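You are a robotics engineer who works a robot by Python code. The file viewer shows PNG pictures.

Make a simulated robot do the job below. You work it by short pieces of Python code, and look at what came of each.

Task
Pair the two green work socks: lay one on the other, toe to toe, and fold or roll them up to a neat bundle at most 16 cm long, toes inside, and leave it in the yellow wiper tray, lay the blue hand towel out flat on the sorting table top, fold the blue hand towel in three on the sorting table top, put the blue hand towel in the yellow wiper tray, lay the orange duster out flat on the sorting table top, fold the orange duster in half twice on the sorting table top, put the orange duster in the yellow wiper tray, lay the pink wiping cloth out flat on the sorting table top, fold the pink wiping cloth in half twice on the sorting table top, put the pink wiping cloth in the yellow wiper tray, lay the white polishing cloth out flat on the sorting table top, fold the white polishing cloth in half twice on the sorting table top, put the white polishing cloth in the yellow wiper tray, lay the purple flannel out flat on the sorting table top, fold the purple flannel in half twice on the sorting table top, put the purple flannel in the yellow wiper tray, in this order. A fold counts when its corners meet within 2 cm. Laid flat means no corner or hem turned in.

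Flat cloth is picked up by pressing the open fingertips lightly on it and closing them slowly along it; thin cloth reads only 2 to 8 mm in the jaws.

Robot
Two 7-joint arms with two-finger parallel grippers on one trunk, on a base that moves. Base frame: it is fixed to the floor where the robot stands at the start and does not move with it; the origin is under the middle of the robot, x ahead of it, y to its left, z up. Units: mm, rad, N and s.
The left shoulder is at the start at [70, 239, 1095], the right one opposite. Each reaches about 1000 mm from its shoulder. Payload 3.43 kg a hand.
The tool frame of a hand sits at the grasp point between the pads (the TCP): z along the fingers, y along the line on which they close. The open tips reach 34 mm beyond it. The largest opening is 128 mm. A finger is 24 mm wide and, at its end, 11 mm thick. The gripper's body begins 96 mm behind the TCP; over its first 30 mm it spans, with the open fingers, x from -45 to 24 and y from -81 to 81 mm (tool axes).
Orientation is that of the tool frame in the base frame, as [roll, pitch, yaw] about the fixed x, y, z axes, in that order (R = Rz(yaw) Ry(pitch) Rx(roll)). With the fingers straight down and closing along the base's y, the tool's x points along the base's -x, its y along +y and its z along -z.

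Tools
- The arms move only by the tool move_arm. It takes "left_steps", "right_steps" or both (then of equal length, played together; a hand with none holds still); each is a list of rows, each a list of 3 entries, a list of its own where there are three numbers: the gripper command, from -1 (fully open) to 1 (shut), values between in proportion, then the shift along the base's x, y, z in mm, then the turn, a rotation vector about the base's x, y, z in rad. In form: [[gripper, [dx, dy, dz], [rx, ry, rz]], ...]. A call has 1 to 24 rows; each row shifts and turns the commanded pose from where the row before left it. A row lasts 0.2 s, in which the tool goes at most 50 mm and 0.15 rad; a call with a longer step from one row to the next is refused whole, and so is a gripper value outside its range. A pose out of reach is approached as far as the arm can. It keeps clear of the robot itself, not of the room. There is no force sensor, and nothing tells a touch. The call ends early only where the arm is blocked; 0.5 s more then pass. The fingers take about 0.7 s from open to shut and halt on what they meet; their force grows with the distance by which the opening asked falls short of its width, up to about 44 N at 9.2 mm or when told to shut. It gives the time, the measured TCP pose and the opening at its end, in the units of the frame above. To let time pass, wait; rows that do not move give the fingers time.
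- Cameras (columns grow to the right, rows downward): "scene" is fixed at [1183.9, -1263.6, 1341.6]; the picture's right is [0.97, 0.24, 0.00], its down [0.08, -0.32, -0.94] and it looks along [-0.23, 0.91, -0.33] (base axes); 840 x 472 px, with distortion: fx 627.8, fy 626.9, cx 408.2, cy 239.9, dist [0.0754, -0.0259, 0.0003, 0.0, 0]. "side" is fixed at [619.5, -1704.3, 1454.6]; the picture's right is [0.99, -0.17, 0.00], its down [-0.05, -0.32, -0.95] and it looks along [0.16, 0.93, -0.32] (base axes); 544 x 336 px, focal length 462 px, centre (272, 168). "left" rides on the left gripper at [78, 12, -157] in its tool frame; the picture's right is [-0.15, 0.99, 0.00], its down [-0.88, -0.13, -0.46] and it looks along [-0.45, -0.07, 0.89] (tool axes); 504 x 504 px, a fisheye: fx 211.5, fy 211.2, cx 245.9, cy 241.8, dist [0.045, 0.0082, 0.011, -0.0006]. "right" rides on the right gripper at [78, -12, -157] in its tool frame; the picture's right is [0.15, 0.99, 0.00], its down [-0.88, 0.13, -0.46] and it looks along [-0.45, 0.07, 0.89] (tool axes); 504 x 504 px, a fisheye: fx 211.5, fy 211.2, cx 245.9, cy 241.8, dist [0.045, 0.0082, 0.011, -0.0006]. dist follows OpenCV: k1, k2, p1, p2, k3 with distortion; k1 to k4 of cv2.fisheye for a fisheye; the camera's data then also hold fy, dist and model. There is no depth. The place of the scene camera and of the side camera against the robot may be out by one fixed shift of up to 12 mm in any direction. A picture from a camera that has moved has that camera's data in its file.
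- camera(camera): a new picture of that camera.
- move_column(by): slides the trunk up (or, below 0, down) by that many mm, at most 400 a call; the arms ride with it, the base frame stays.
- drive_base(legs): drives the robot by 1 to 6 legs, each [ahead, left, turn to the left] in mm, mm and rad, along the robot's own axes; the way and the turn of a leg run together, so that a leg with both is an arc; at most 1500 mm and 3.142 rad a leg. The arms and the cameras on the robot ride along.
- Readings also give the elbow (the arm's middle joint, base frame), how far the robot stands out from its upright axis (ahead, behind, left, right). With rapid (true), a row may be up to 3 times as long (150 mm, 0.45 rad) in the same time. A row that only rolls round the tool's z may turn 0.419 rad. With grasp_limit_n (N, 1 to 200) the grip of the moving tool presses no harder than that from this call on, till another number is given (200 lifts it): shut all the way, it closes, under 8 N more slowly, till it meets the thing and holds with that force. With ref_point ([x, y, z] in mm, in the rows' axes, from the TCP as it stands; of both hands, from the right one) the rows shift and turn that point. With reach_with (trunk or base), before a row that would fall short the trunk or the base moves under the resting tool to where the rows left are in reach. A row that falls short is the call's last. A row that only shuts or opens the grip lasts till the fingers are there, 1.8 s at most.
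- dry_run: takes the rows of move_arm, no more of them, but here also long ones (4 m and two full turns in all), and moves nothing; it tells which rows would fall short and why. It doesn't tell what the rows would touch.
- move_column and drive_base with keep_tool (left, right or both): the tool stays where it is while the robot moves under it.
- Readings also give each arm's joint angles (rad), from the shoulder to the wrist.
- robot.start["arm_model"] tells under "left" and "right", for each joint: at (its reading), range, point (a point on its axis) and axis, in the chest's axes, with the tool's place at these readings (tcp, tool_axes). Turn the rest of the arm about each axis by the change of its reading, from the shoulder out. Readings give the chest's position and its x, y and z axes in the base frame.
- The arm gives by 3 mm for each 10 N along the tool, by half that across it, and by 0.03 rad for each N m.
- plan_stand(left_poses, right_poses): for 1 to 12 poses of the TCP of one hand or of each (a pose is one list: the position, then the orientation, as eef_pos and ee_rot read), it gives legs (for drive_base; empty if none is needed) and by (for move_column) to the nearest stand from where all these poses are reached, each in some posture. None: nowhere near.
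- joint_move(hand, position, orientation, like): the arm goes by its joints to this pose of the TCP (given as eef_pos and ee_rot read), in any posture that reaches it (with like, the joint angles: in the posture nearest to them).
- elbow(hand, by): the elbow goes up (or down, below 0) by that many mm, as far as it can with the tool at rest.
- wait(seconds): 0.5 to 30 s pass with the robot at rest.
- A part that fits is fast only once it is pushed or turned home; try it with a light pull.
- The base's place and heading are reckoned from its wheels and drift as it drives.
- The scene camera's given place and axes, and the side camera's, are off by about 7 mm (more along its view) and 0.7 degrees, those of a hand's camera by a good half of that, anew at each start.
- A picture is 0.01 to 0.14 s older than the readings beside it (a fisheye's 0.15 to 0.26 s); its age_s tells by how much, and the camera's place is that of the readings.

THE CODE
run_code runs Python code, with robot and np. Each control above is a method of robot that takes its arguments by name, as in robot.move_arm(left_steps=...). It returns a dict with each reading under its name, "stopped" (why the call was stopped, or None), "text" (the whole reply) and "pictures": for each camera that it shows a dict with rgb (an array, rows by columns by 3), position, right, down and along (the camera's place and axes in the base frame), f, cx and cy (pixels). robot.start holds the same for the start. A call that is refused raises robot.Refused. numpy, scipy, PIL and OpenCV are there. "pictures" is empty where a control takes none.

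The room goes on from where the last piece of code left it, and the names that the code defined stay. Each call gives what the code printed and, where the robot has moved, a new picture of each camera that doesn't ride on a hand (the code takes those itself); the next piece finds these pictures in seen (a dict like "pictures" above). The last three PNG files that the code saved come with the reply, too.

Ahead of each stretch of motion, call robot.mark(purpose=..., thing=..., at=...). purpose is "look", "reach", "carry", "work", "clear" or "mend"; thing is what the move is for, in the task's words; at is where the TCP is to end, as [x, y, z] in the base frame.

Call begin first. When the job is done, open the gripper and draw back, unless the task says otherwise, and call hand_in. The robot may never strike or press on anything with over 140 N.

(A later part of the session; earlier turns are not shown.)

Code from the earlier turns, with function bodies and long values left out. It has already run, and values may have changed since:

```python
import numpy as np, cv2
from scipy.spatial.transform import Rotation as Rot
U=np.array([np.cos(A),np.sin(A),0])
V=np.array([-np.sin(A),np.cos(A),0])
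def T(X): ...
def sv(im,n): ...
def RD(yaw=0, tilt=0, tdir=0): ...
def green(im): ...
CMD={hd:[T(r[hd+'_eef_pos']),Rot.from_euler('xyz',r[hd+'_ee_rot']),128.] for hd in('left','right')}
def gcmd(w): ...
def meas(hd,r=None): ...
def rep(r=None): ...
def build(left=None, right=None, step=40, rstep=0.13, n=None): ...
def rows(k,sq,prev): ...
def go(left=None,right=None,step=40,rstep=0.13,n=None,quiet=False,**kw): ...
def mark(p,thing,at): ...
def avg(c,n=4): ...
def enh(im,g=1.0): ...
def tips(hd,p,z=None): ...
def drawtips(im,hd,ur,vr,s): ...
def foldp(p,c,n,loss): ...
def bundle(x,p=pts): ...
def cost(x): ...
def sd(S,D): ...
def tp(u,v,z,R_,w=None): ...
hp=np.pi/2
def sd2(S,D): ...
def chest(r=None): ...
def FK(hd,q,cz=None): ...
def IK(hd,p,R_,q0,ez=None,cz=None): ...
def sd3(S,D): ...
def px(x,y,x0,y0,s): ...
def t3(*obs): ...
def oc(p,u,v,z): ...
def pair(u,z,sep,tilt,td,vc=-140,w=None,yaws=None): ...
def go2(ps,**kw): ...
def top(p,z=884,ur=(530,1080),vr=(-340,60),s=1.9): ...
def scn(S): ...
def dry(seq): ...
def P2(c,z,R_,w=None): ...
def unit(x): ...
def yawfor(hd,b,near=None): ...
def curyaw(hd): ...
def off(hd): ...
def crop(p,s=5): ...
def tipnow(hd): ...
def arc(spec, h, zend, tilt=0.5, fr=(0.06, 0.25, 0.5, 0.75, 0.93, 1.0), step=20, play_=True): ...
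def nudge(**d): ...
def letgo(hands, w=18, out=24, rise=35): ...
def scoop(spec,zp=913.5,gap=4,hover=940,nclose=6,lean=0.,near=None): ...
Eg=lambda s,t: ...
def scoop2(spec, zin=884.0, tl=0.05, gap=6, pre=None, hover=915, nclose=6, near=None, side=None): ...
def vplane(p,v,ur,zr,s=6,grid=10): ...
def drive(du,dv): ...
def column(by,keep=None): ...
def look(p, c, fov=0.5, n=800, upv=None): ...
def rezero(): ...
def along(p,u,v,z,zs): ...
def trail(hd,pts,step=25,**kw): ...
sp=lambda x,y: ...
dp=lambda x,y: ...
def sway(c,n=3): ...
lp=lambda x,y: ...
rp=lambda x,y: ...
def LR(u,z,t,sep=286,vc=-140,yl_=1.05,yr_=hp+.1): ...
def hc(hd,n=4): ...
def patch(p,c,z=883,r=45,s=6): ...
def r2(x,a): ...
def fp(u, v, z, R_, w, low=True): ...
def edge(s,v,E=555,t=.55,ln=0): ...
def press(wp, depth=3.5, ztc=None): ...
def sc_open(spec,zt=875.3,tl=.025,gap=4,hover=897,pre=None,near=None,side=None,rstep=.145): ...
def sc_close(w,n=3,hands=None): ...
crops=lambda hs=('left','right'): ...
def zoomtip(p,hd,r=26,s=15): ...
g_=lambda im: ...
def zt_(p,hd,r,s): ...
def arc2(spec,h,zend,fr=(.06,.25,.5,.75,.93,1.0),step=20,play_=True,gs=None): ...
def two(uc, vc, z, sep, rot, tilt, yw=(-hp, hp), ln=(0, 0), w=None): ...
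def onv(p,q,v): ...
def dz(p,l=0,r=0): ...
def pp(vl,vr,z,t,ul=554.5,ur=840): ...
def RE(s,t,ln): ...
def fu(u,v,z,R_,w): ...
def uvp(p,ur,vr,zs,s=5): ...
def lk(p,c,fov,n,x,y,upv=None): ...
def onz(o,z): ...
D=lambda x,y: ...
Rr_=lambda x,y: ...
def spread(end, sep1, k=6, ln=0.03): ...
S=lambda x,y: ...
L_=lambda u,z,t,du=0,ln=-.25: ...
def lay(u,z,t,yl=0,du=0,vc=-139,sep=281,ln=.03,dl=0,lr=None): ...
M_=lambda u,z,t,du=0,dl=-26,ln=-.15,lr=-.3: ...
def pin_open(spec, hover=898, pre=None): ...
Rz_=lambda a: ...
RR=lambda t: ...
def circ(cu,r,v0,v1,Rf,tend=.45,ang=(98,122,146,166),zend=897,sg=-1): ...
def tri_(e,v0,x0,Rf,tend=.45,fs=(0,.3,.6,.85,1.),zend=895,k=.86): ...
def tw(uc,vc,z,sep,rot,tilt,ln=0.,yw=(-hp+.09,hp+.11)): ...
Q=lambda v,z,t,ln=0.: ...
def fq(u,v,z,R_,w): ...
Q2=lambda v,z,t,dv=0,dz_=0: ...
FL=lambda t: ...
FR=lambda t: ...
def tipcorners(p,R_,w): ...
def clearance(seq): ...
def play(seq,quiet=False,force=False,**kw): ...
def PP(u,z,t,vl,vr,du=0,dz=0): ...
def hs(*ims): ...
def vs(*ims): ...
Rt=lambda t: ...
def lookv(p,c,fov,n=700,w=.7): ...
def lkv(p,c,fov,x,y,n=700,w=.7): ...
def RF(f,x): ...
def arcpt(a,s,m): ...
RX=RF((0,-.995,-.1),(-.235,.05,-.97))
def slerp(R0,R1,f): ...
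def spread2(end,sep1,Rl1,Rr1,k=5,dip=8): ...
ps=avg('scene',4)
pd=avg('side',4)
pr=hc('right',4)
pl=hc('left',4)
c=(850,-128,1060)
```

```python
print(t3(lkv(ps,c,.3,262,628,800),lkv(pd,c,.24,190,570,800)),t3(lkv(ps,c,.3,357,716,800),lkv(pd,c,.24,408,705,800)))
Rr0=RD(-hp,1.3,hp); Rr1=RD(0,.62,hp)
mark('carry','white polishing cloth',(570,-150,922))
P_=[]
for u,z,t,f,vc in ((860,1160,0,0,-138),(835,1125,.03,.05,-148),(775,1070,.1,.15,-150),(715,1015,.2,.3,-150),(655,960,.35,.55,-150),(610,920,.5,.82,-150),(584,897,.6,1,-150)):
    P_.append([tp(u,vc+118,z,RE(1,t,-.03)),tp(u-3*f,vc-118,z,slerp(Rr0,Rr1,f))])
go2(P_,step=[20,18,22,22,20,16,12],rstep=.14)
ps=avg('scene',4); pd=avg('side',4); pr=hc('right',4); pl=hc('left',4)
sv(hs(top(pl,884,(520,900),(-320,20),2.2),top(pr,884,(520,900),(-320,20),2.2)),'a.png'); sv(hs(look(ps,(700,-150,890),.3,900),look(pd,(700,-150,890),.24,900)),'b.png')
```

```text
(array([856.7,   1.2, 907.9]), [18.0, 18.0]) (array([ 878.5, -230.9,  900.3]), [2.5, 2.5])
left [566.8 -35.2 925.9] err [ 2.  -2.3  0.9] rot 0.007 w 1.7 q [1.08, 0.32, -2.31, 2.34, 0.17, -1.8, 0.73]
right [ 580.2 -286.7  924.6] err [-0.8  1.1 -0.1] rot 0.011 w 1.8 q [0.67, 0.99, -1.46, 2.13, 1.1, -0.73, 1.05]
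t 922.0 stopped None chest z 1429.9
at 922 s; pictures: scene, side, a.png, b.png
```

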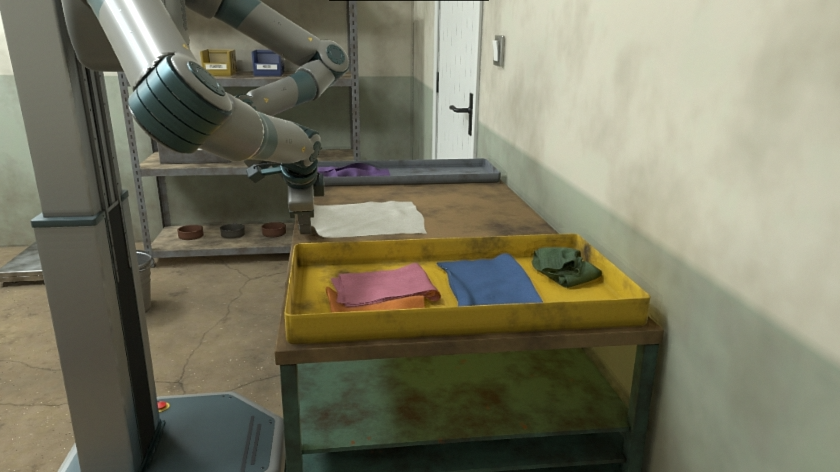

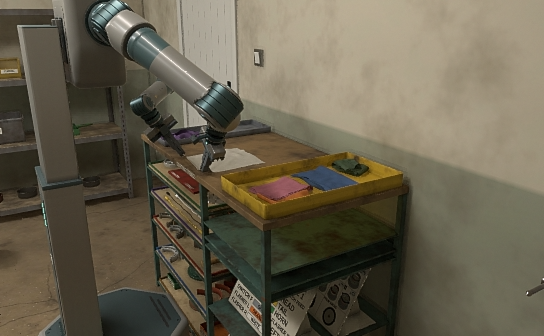

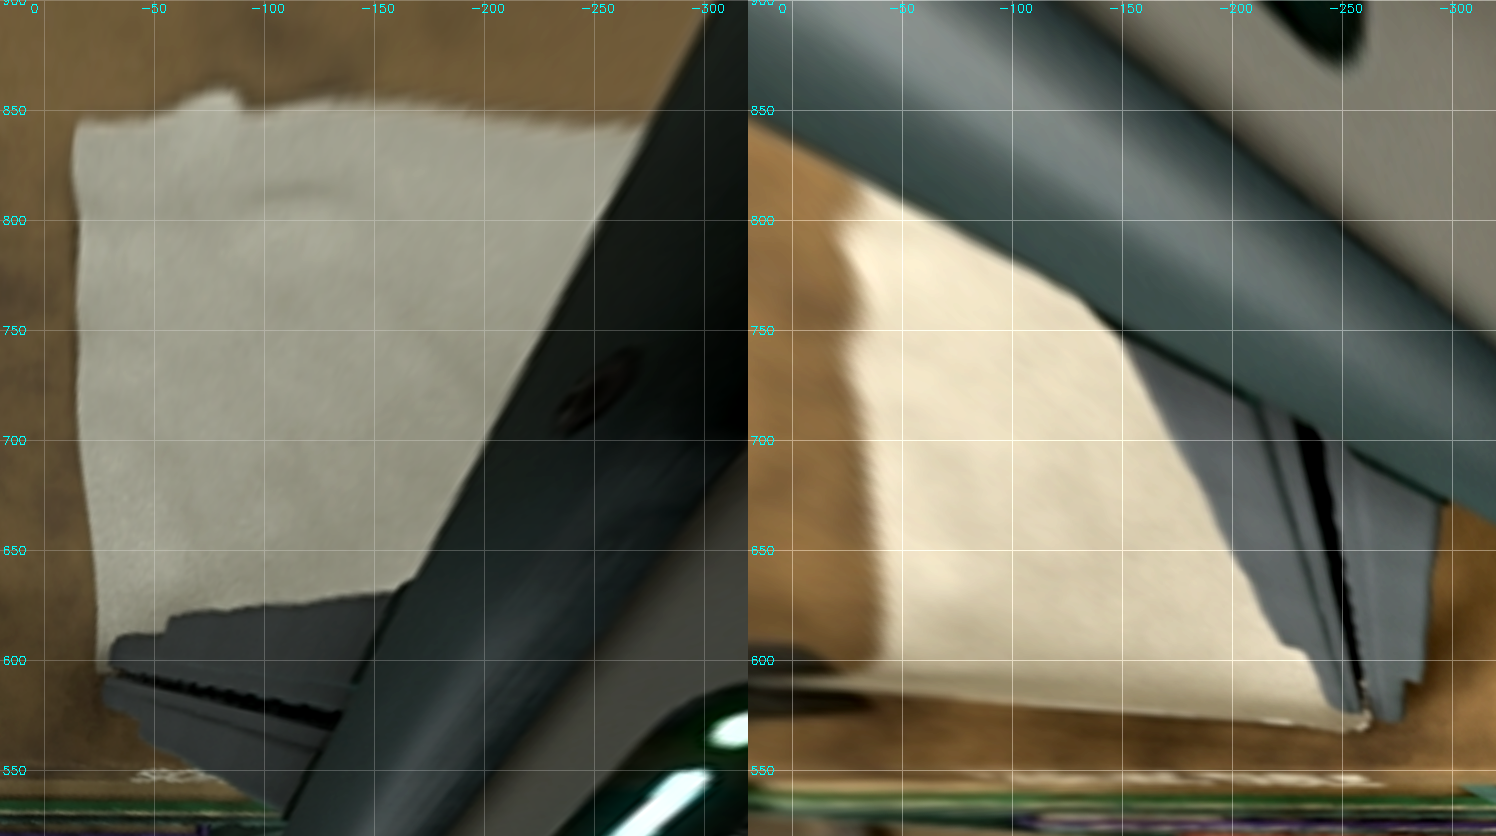

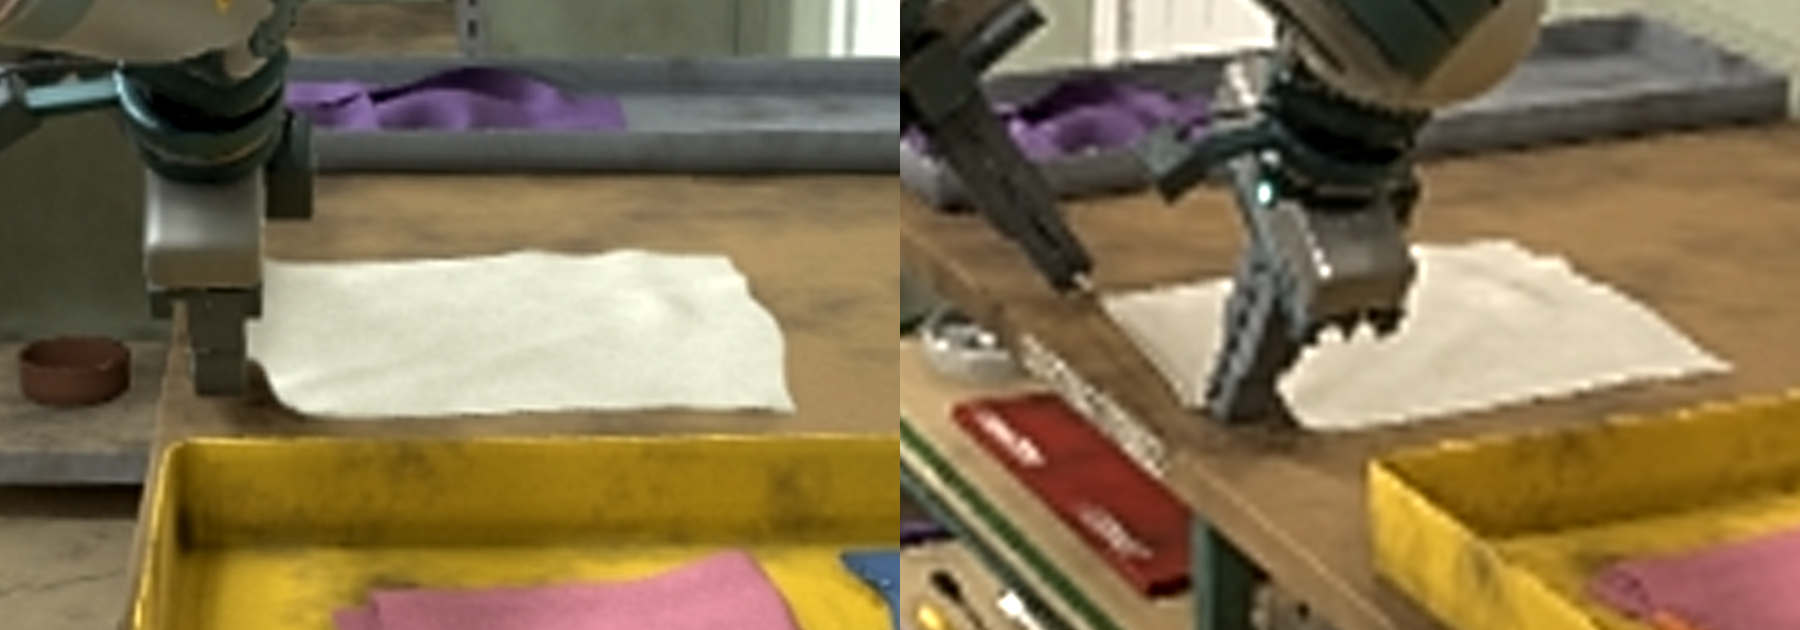

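```python
go([tp(581,-31,892,RE(1,.62,-.03))],[tp(578,-269,891,Rr1)],step=6,quiet=True)
mark('clear','white polishing cloth',(560,-170,960))
letgo(['left','right'],w=22,out=24,rise=30)
mark('reach','white polishing cloth',(820,-235,985))
go([tp(640,-60,965,RD(-1.1,.3,0),48),tp(740,-150,975,RD(-.5,.1,0),48),tp(822,-235,950,RD(0),48)],[tp(578,-300,935,RD(0,.35,hp),40),tp(582,-275,945,RD(0,.15,hp),48),tp(585,-255,945,RD(0),48)],step=30)
ps=avg('scene',6); pd=avg('side',4); pr=hc('right',6); pl=hc('left',6)
sv(hs(top(pl,884,(520,900),(-320,20),2.4),top(pr,884,(520,900),(-320,20),2.4)),'a.png'); sv(hs(look(ps,(700,-150,890),.3,900),look(pd,(700,-150,890),.24,900)),'b.png')
```

```text
left [ 824.7 -235.4  984.1] err [ 2.7 -0.4  0.1] rot 0.005 w 47.6 q [1.09, -0.01, -1.37, 1.22, 1.04, -1.58, 1.18]
right [ 586.  -254.5  979.9] err [1.  0.5 0.9] rot 0.004 w 47.6 q [0.92, 0.6, -1.53, 2.28, 0.94, -1.66, 1.64]
t 929.1 stopped None chest z 1429.2
at 929 s; pictures: scene, side, a.png, b.png
```

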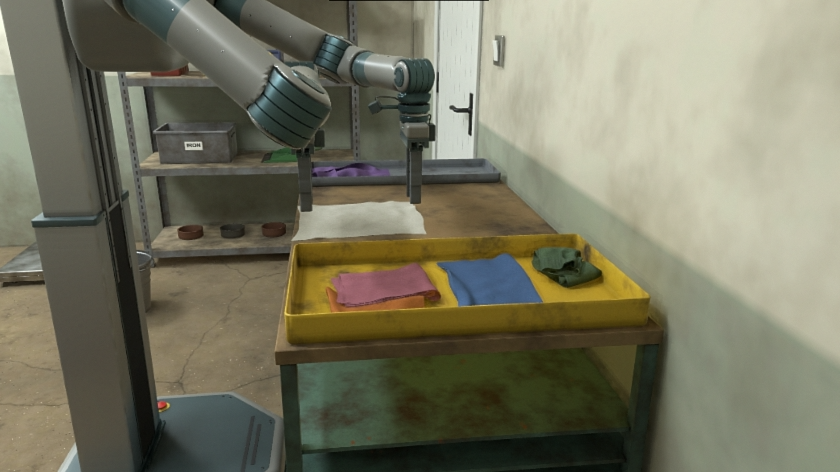

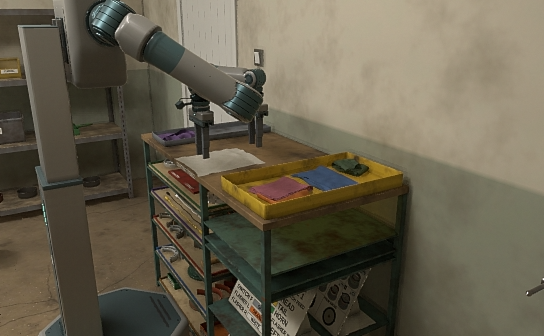

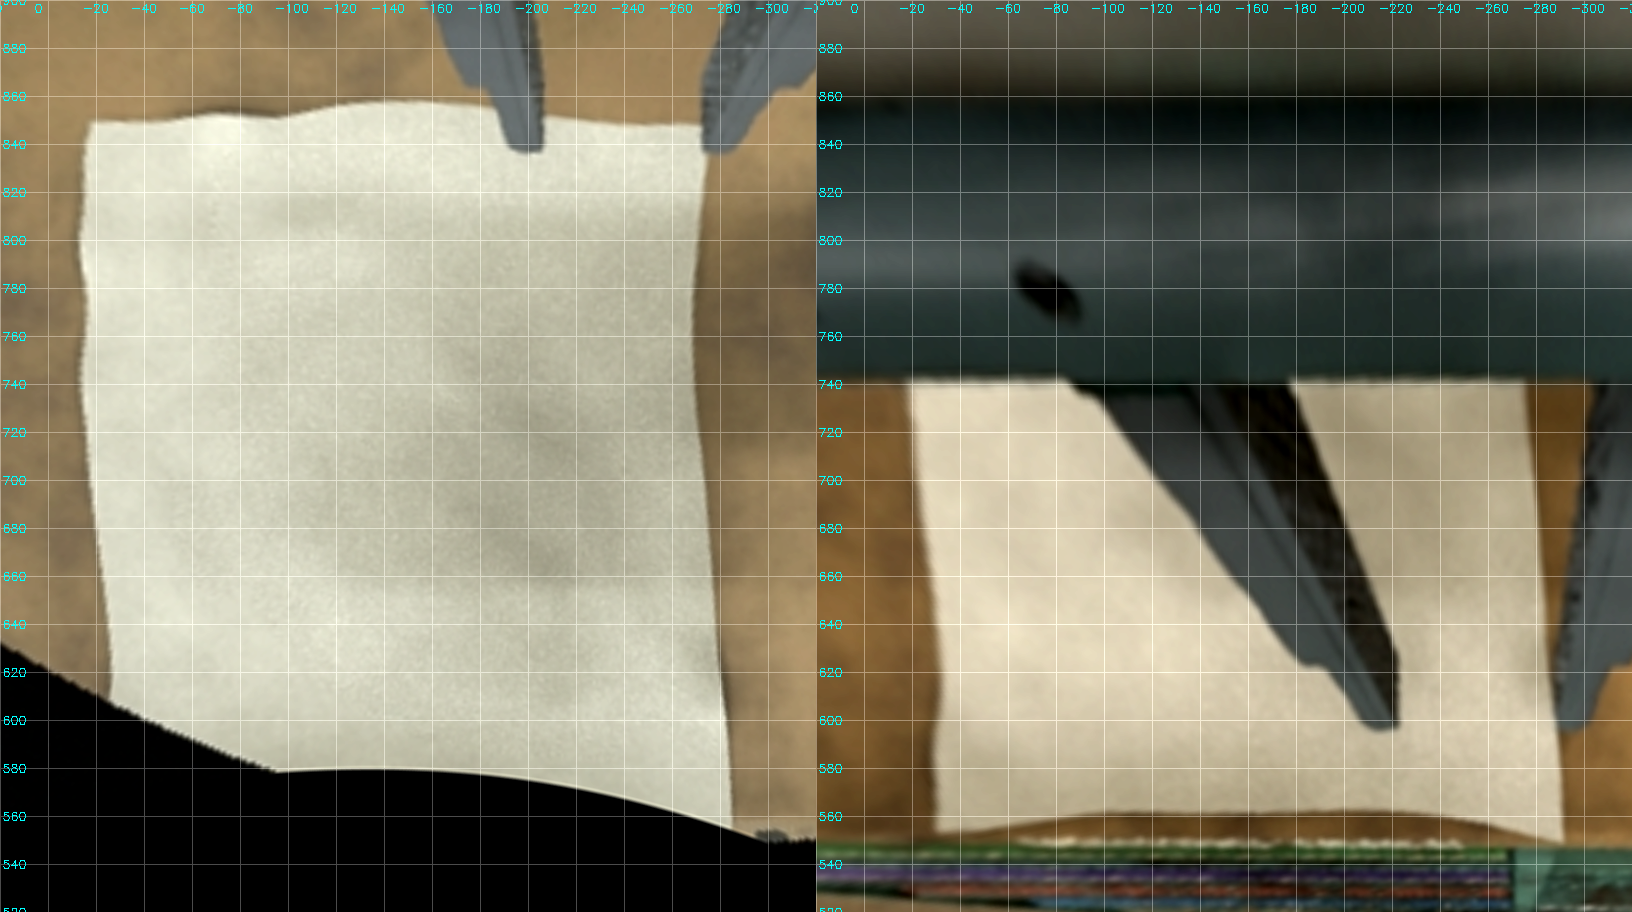

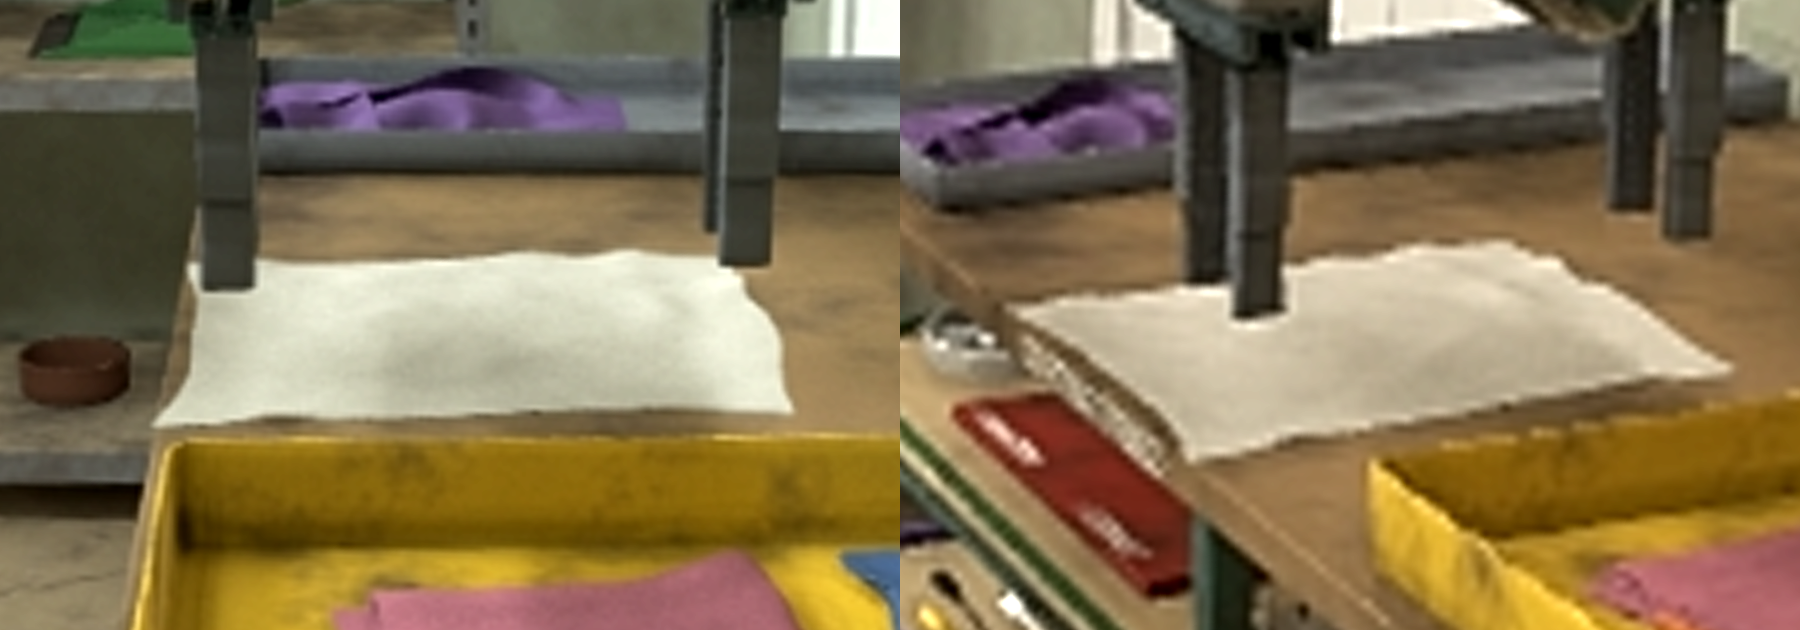

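```python
mark('reach','white polishing cloth',(702,-251,913))
pin_open({'left':((834,-274.5),(0,1),7,55,879,RD(0)),'right':((570,-289.5),(0,1),7,55,878.3,RD(0))},hover=896)
pr=hc('right',4); pl=hc('left',4)
sv(hs(patch(pl,(832,-250),884,48,8),patch(pr,(572,-262),884,48,8)),'a.png')
for h in CMD:
    P_,R_,w=meas(h); print(h,(P_+34*T(R_.apply([0,0,1]))).round(1),w)
```

```text
{'left': array([ 2.9, -1.7,  2.9]), 'right': array([0.9, 0.9, 3.7])}
left [ 835.4 -244.9  881.9] 47.5
right [ 570.3 -257.8  882. ] 47.6
at 931 s; pictures: scene, side, a.png
```

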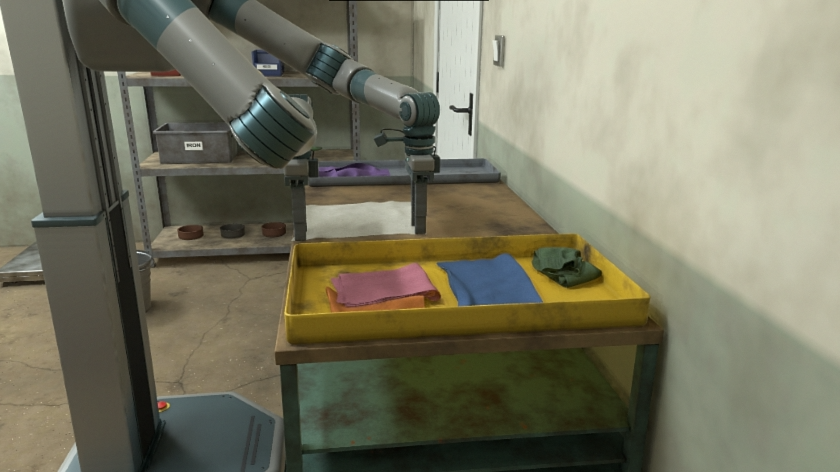

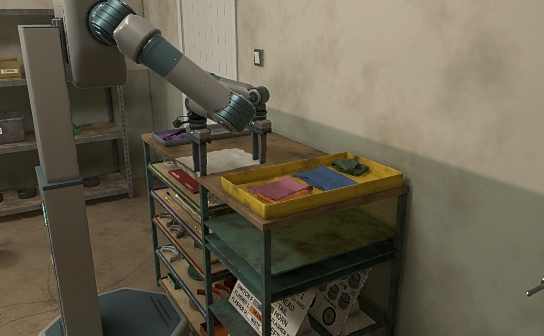

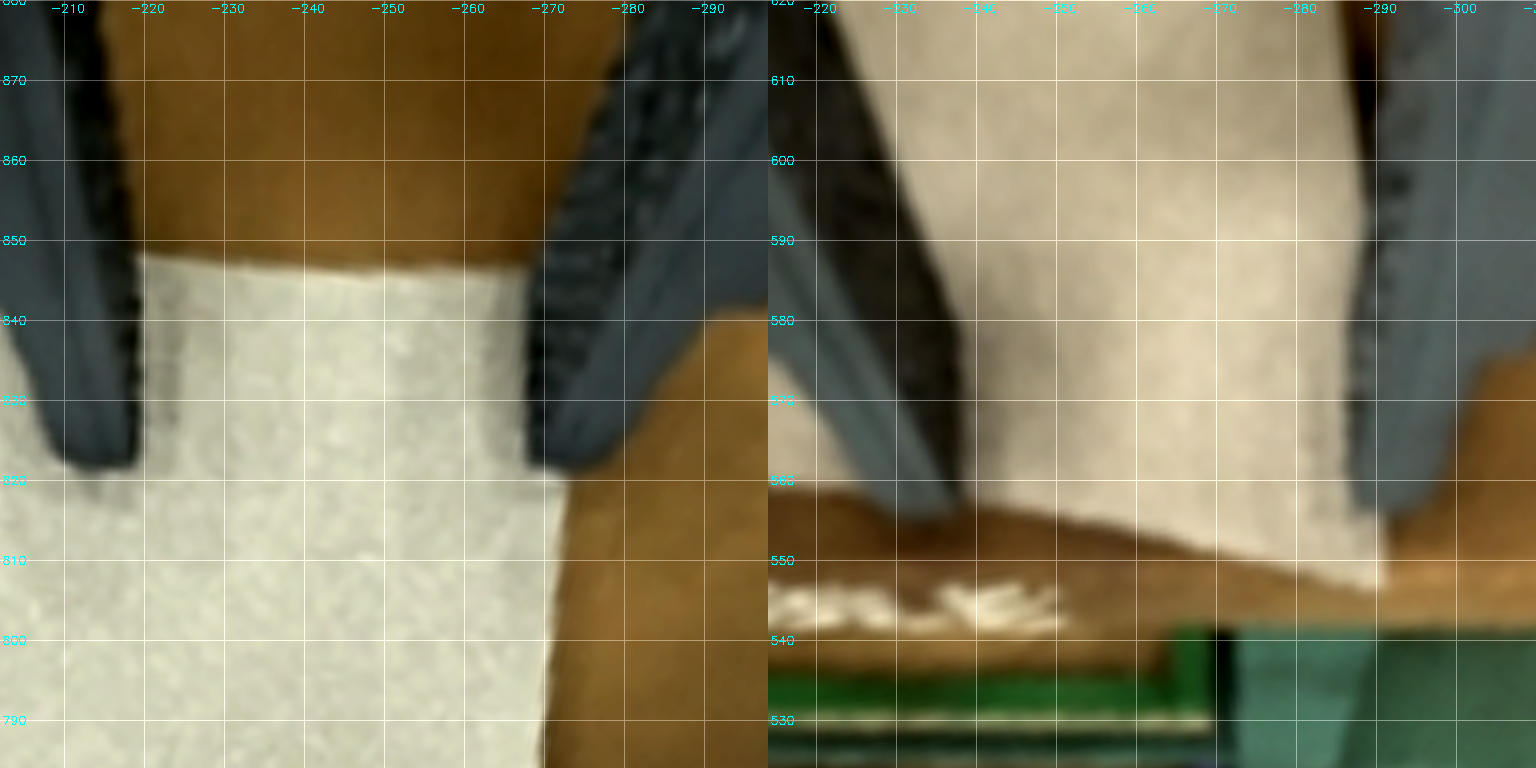

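```python
sc_close(24,3); sc_close(0,4)
pr=hc('right',3); pl=hc('left',3)
a=hs(patch(pl,(832,-230),884,48,7),patch(pr,(572,-245),884,48,7))
tl,tr=tipnow('left'),tipnow('right'); print(tl,tr)
mark('work','white polishing cloth',(702,-150,985))
go([tp(tl[0],tl[1]+4,896,RD(0)),tp(tl[0],-185,932,RD(0)),tp(tl[0]+1,-146,948,RD(0,.06,-hp))],[tp(tr[0],tr[1]+4,896,RD(0)),tp(tr[0]+1,-199,932,RD(0)),tp(tr[0]+3,-159,948,RD(0,.06,-hp))],step=[8,16,16])
pr=hc('right',4); pl=hc('left',4); ps=avg('scene',4)
sv(a,'a.png'); sv(hs(top(pl,884,(740,880),(-220,0),3.6),top(pr,884,(520,660),(-230,-10),3.6)),'b.png'); sv(hs(look(ps,(700,-150,900),.3,900),crop(pl,4),crop(pr,4)),'c.png')
```

```text
z,w {'left': (np.float64(914.9), 23.6), 'right': (np.float64(915.5), 24.1)}
z,w {'left': (np.float64(914.3), 2.0), 'right': (np.float64(916.0), 2.0)}
[ 832.40164426 -220.26303472  879.        ] [ 569.39298036 -235.81805038  878.3       ]
left [ 836.5 -144.7  982. ] err [ 3.1 -0.8  0.1] rot 0.004 w 2.0 q [1.07, 0.21, -1.34, 1.4, 1.09, -1.54, 1.12]
right [ 572.  -155.3  982.6] err [-0.4  1.6  0.7] rot 0.008 w 2.0 q [0.96, 0.3, -1.6, 2.16, 0.98, -1.77, 1.82]
t 935.5 stopped None chest z 1429.5
at 935 s; pictures: scene, side, a.png, b.png
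```

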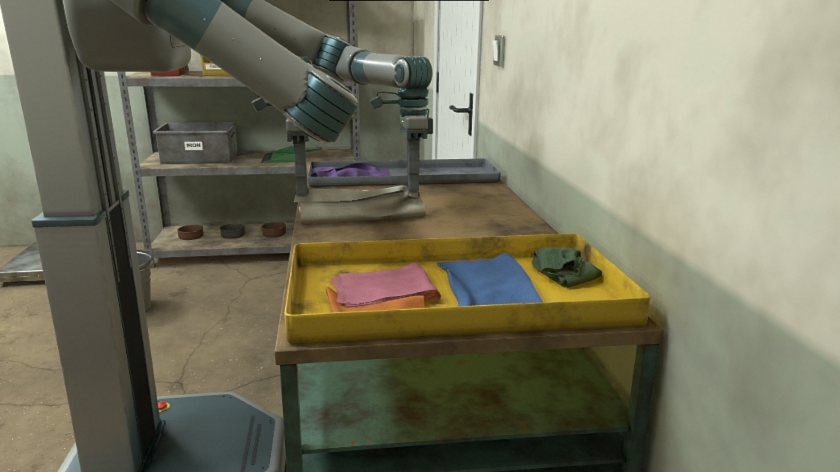

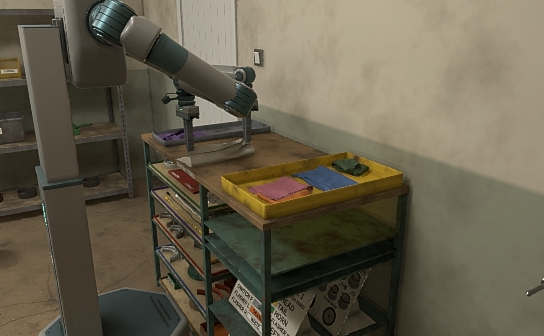

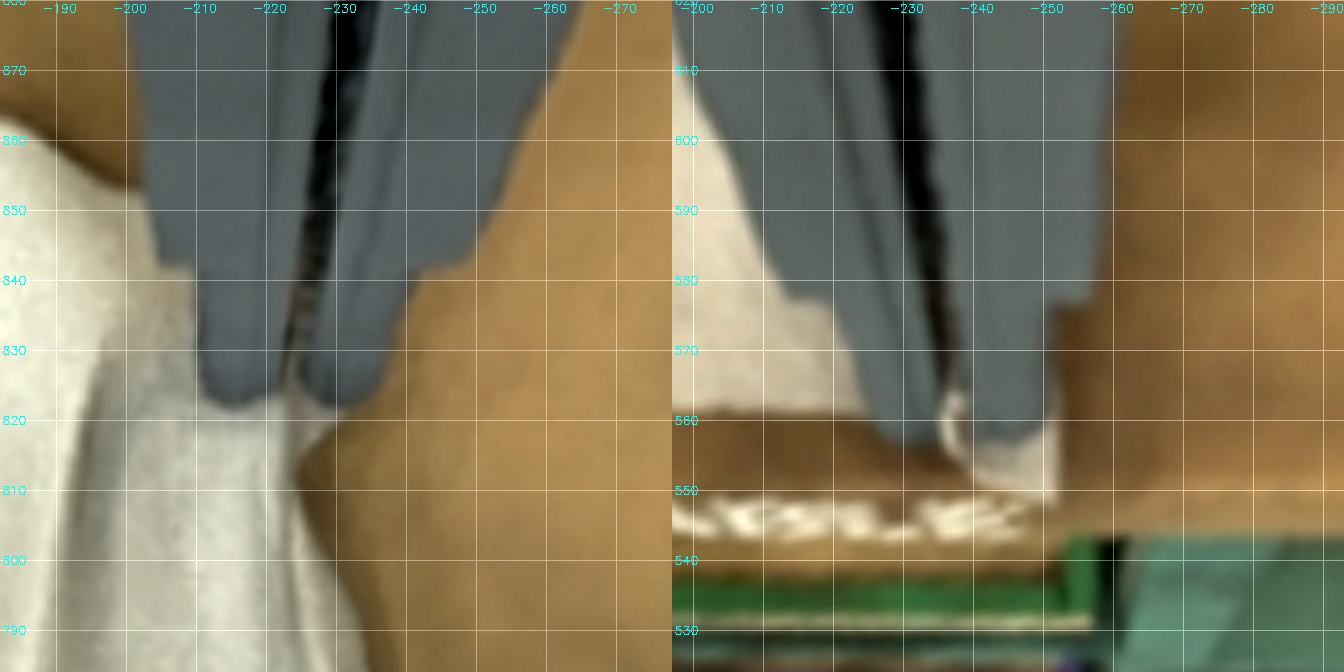

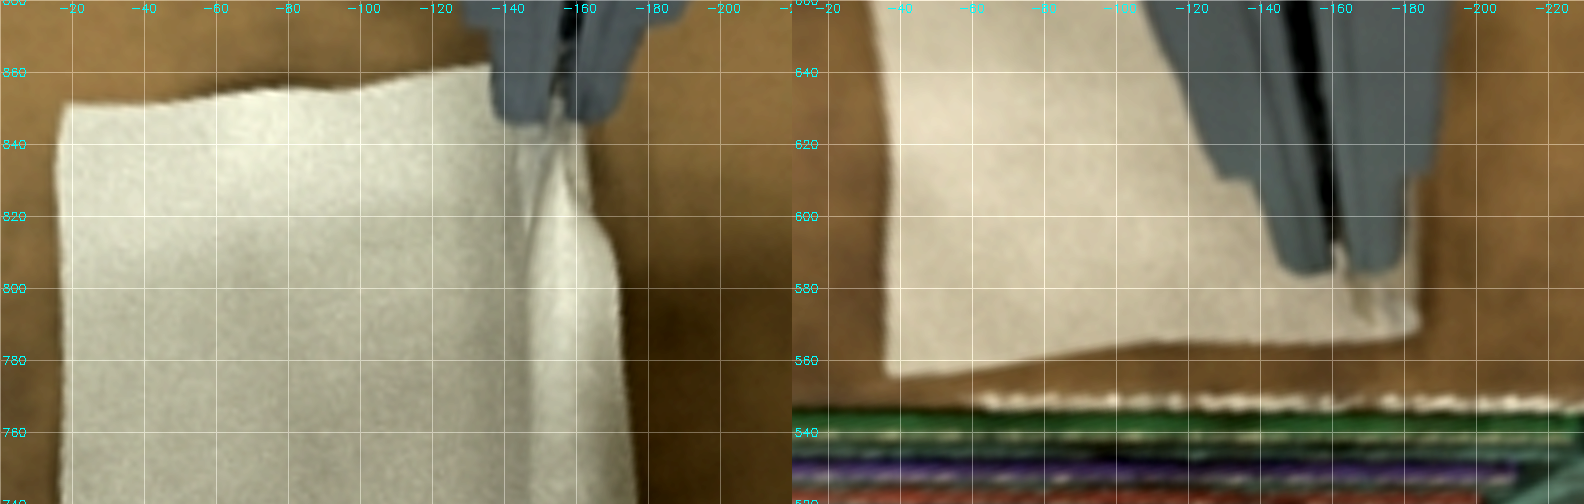

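```python
pd=avg('side',6); ps=avg('scene',6)
sv(hs(look(ps,(700,-150,910),.26,950),look(pd,(700,-150,910),.2,950)),'a.png')
sv(hs(look(pl,(760,-150,920),1.2,900,upv=U),look(pr,(600,-150,930),.8,900)),'b.png')
```

```text
at 935 s; pictures: a.png, b.png
```

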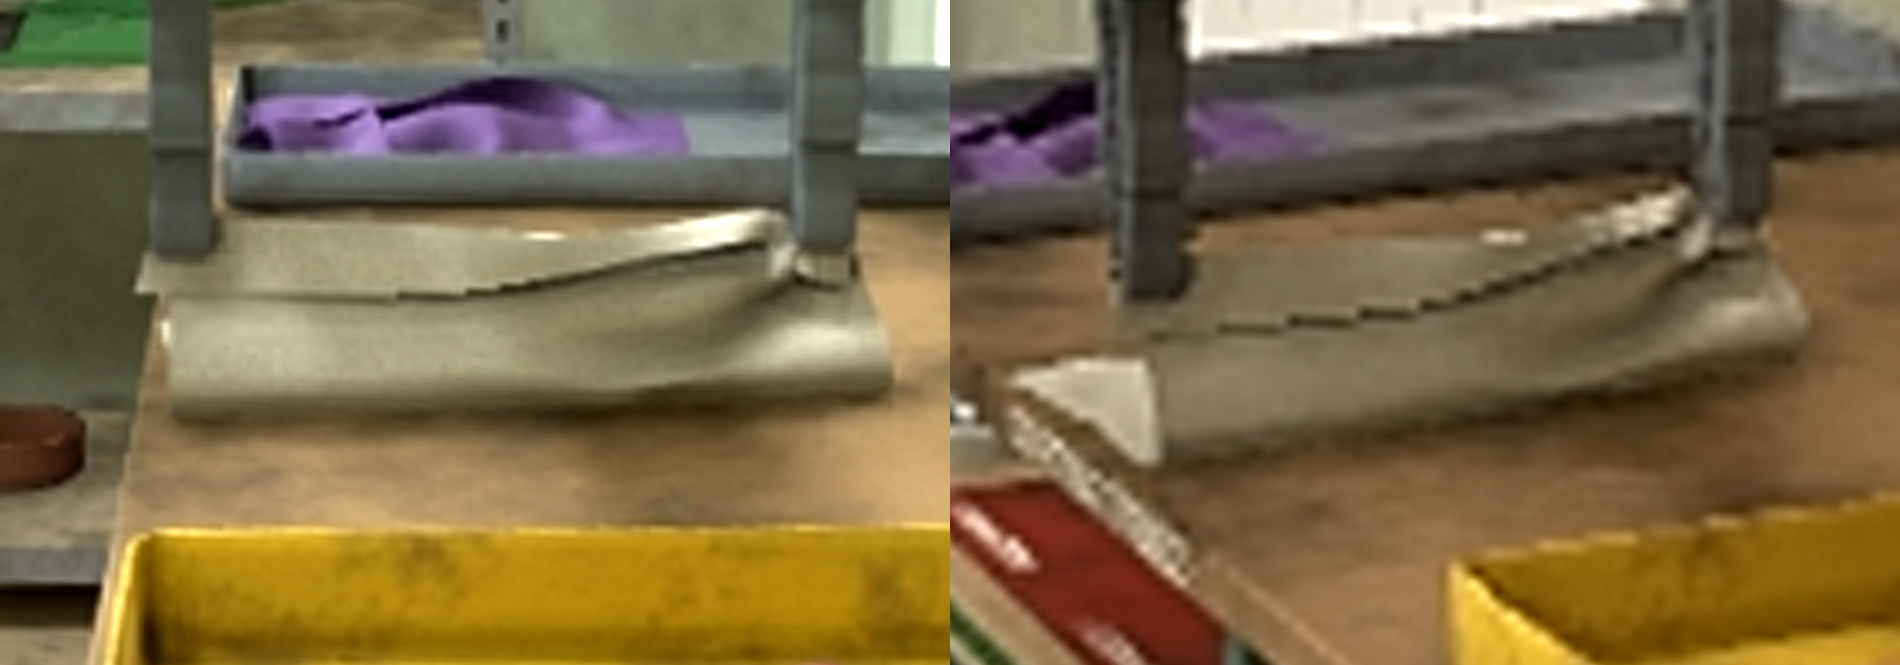

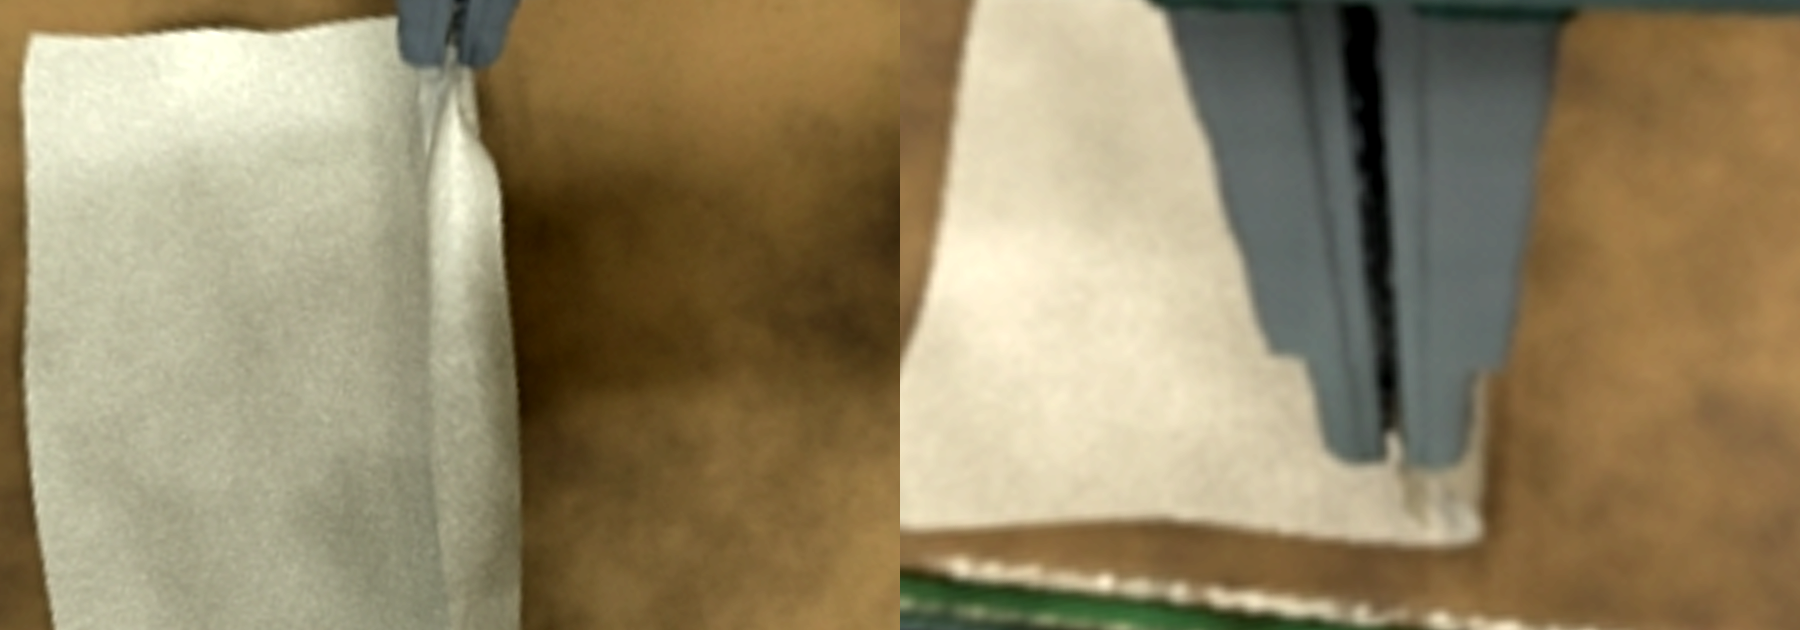

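```python
mark('work','white polishing cloth',(708,-70,925))
Rf=lambda t:RD(0,t,-hp)
go([tp(835,-115,926,Rf(.22)),tp(837,-90,905,Rf(.4)),tp(837,-77,893,Rf(.45))],[tp(575,-127,926,Rf(.22)),tp(578,-102,905,Rf(.4)),tp(579,-89,892.5,Rf(.45))],step=[14,12,9])
pr=hc('right',4); pl=hc('left',4); ps=avg('scene',4)
sv(hs(top(pl,886,(740,890),(-190,10),4),top(pr,886,(520,670),(-200,0),4)),'b.png'); sv(hs(look(ps,(700,-100,900),.26,950),look(avg('side',4),(700,-100,900),.2,950)),'a.png')
```

```text
left [838.7 -63.9 925. ] err [ 1.7 -1.7  1.4] rot 0.007 w 2.0 q [0.86, 0.48, -1.17, 1.42, 1.26, -1.17, 0.77]
right [578.3 -73.2 921.8] err [-0.7  1.  -1.3] rot 0.008 w 2.0 q [1.1, -0.14, -1.93, 1.62, 1.22, -1.76, 1.89]
t 939.0 stopped None chest z 1429.6
at 939 s; pictures: scene, side, b.png, a.png
```

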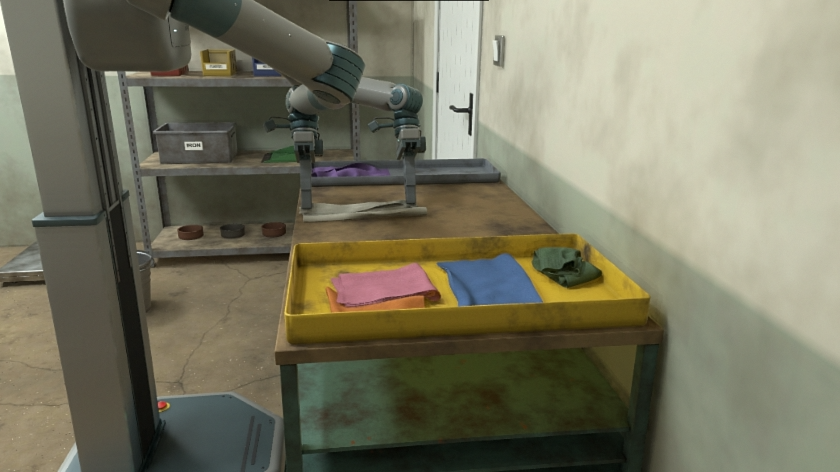

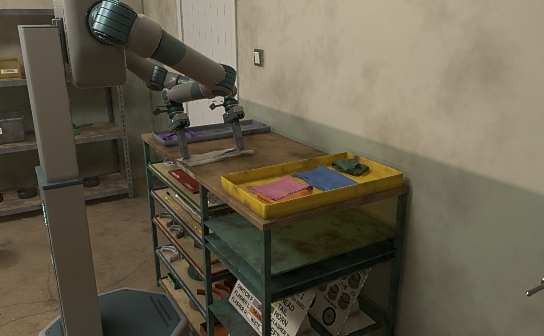

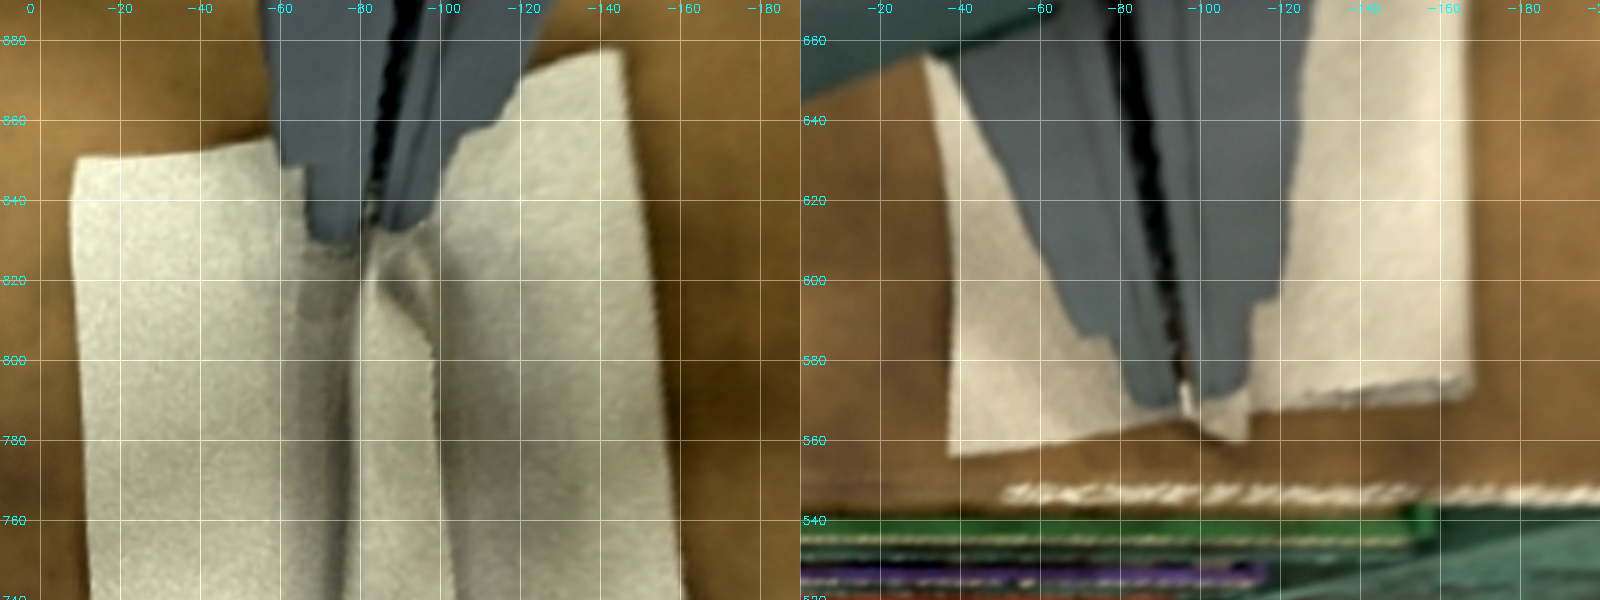

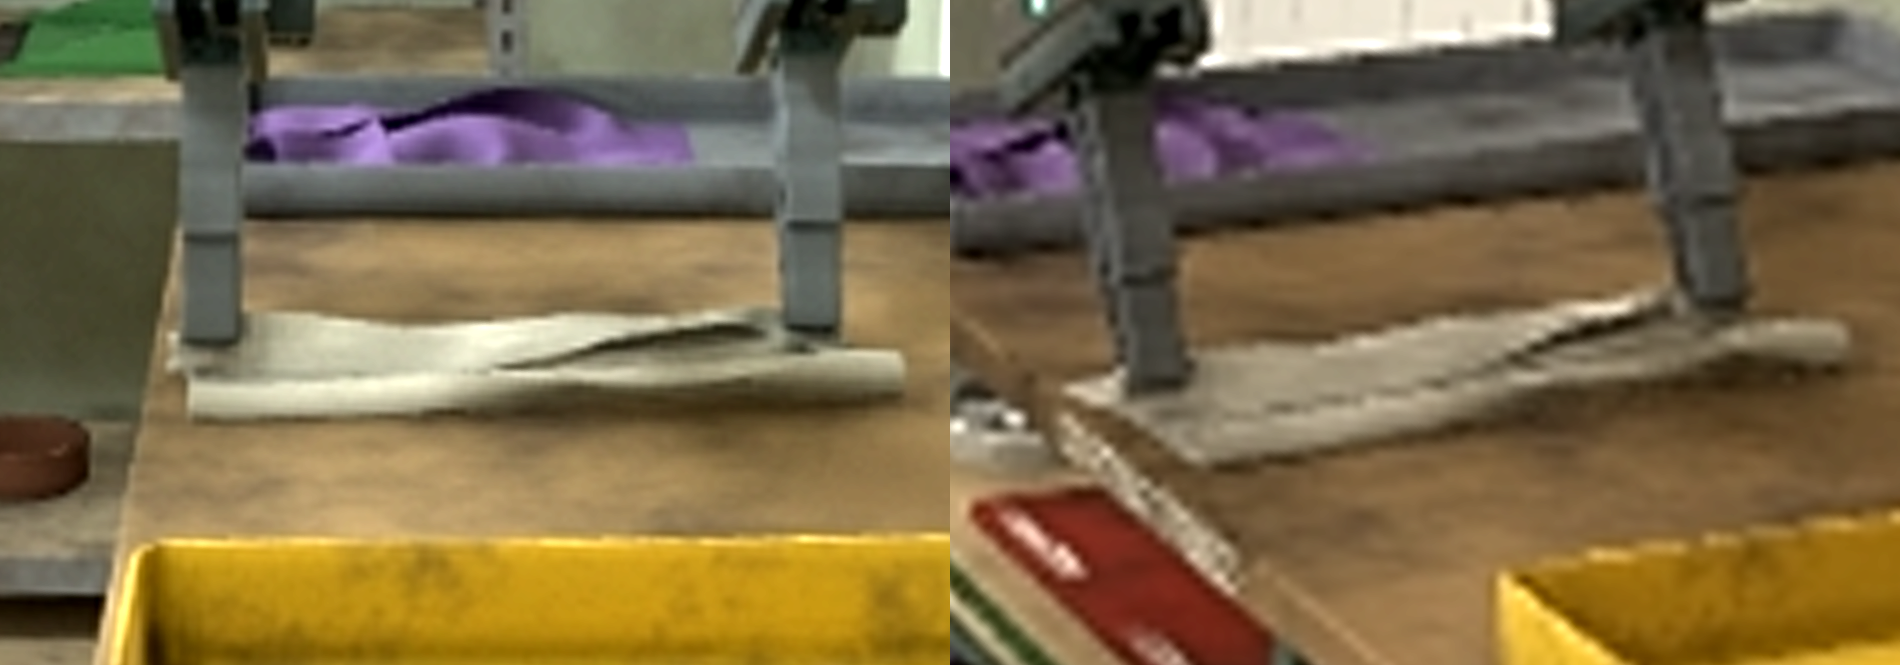

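```python
mark('mend','white polishing cloth',(708,-62,925))
go([tp(837,-100,930,Rf(.3)),tp(837,-126,966,Rf(.15)),tp(837,-100,949,Rf(.27)),tp(837,-79,920,Rf(.4)),tp(837,-68,894,Rf(.48))],
   [tp(579,-118,928,Rf(.3)),tp(579,-150,961,Rf(.15)),tp(579,-123,945,Rf(.27)),tp(579,-101,918,Rf(.4)),tp(579,-89,893,Rf(.48))],step=[20,18,14,13,10])
pr=hc('right',4); pl=hc('left',4); ps=avg('scene',4)
sv(hs(top(pl,886,(740,890),(-180,20),4),top(pr,886,(520,670),(-200,0),4)),'b.png'); sv(hs(look(ps,(700,-100,900),.26,950),look(avg('side',4),(700,-100,900),.2,950)),'a.png')
```

```text
left [838.8 -54.4 925.2] err [ 1.8 -2.1  1. ] rot 0.004 w 2.0 q [0.85, 0.49, -1.16, 1.42, 1.3, -1.16, 0.73]
right [579.1 -73.3 924.5] err [ 0.1 -0.   1.3] rot 0.006 w 1.8 q [1.1, -0.16, -1.94, 1.59, 1.23, -1.78, 1.89]
t 943.0 stopped None chest z 1431.2
at 943 s; pictures: scene, side, b.png, a.png
```

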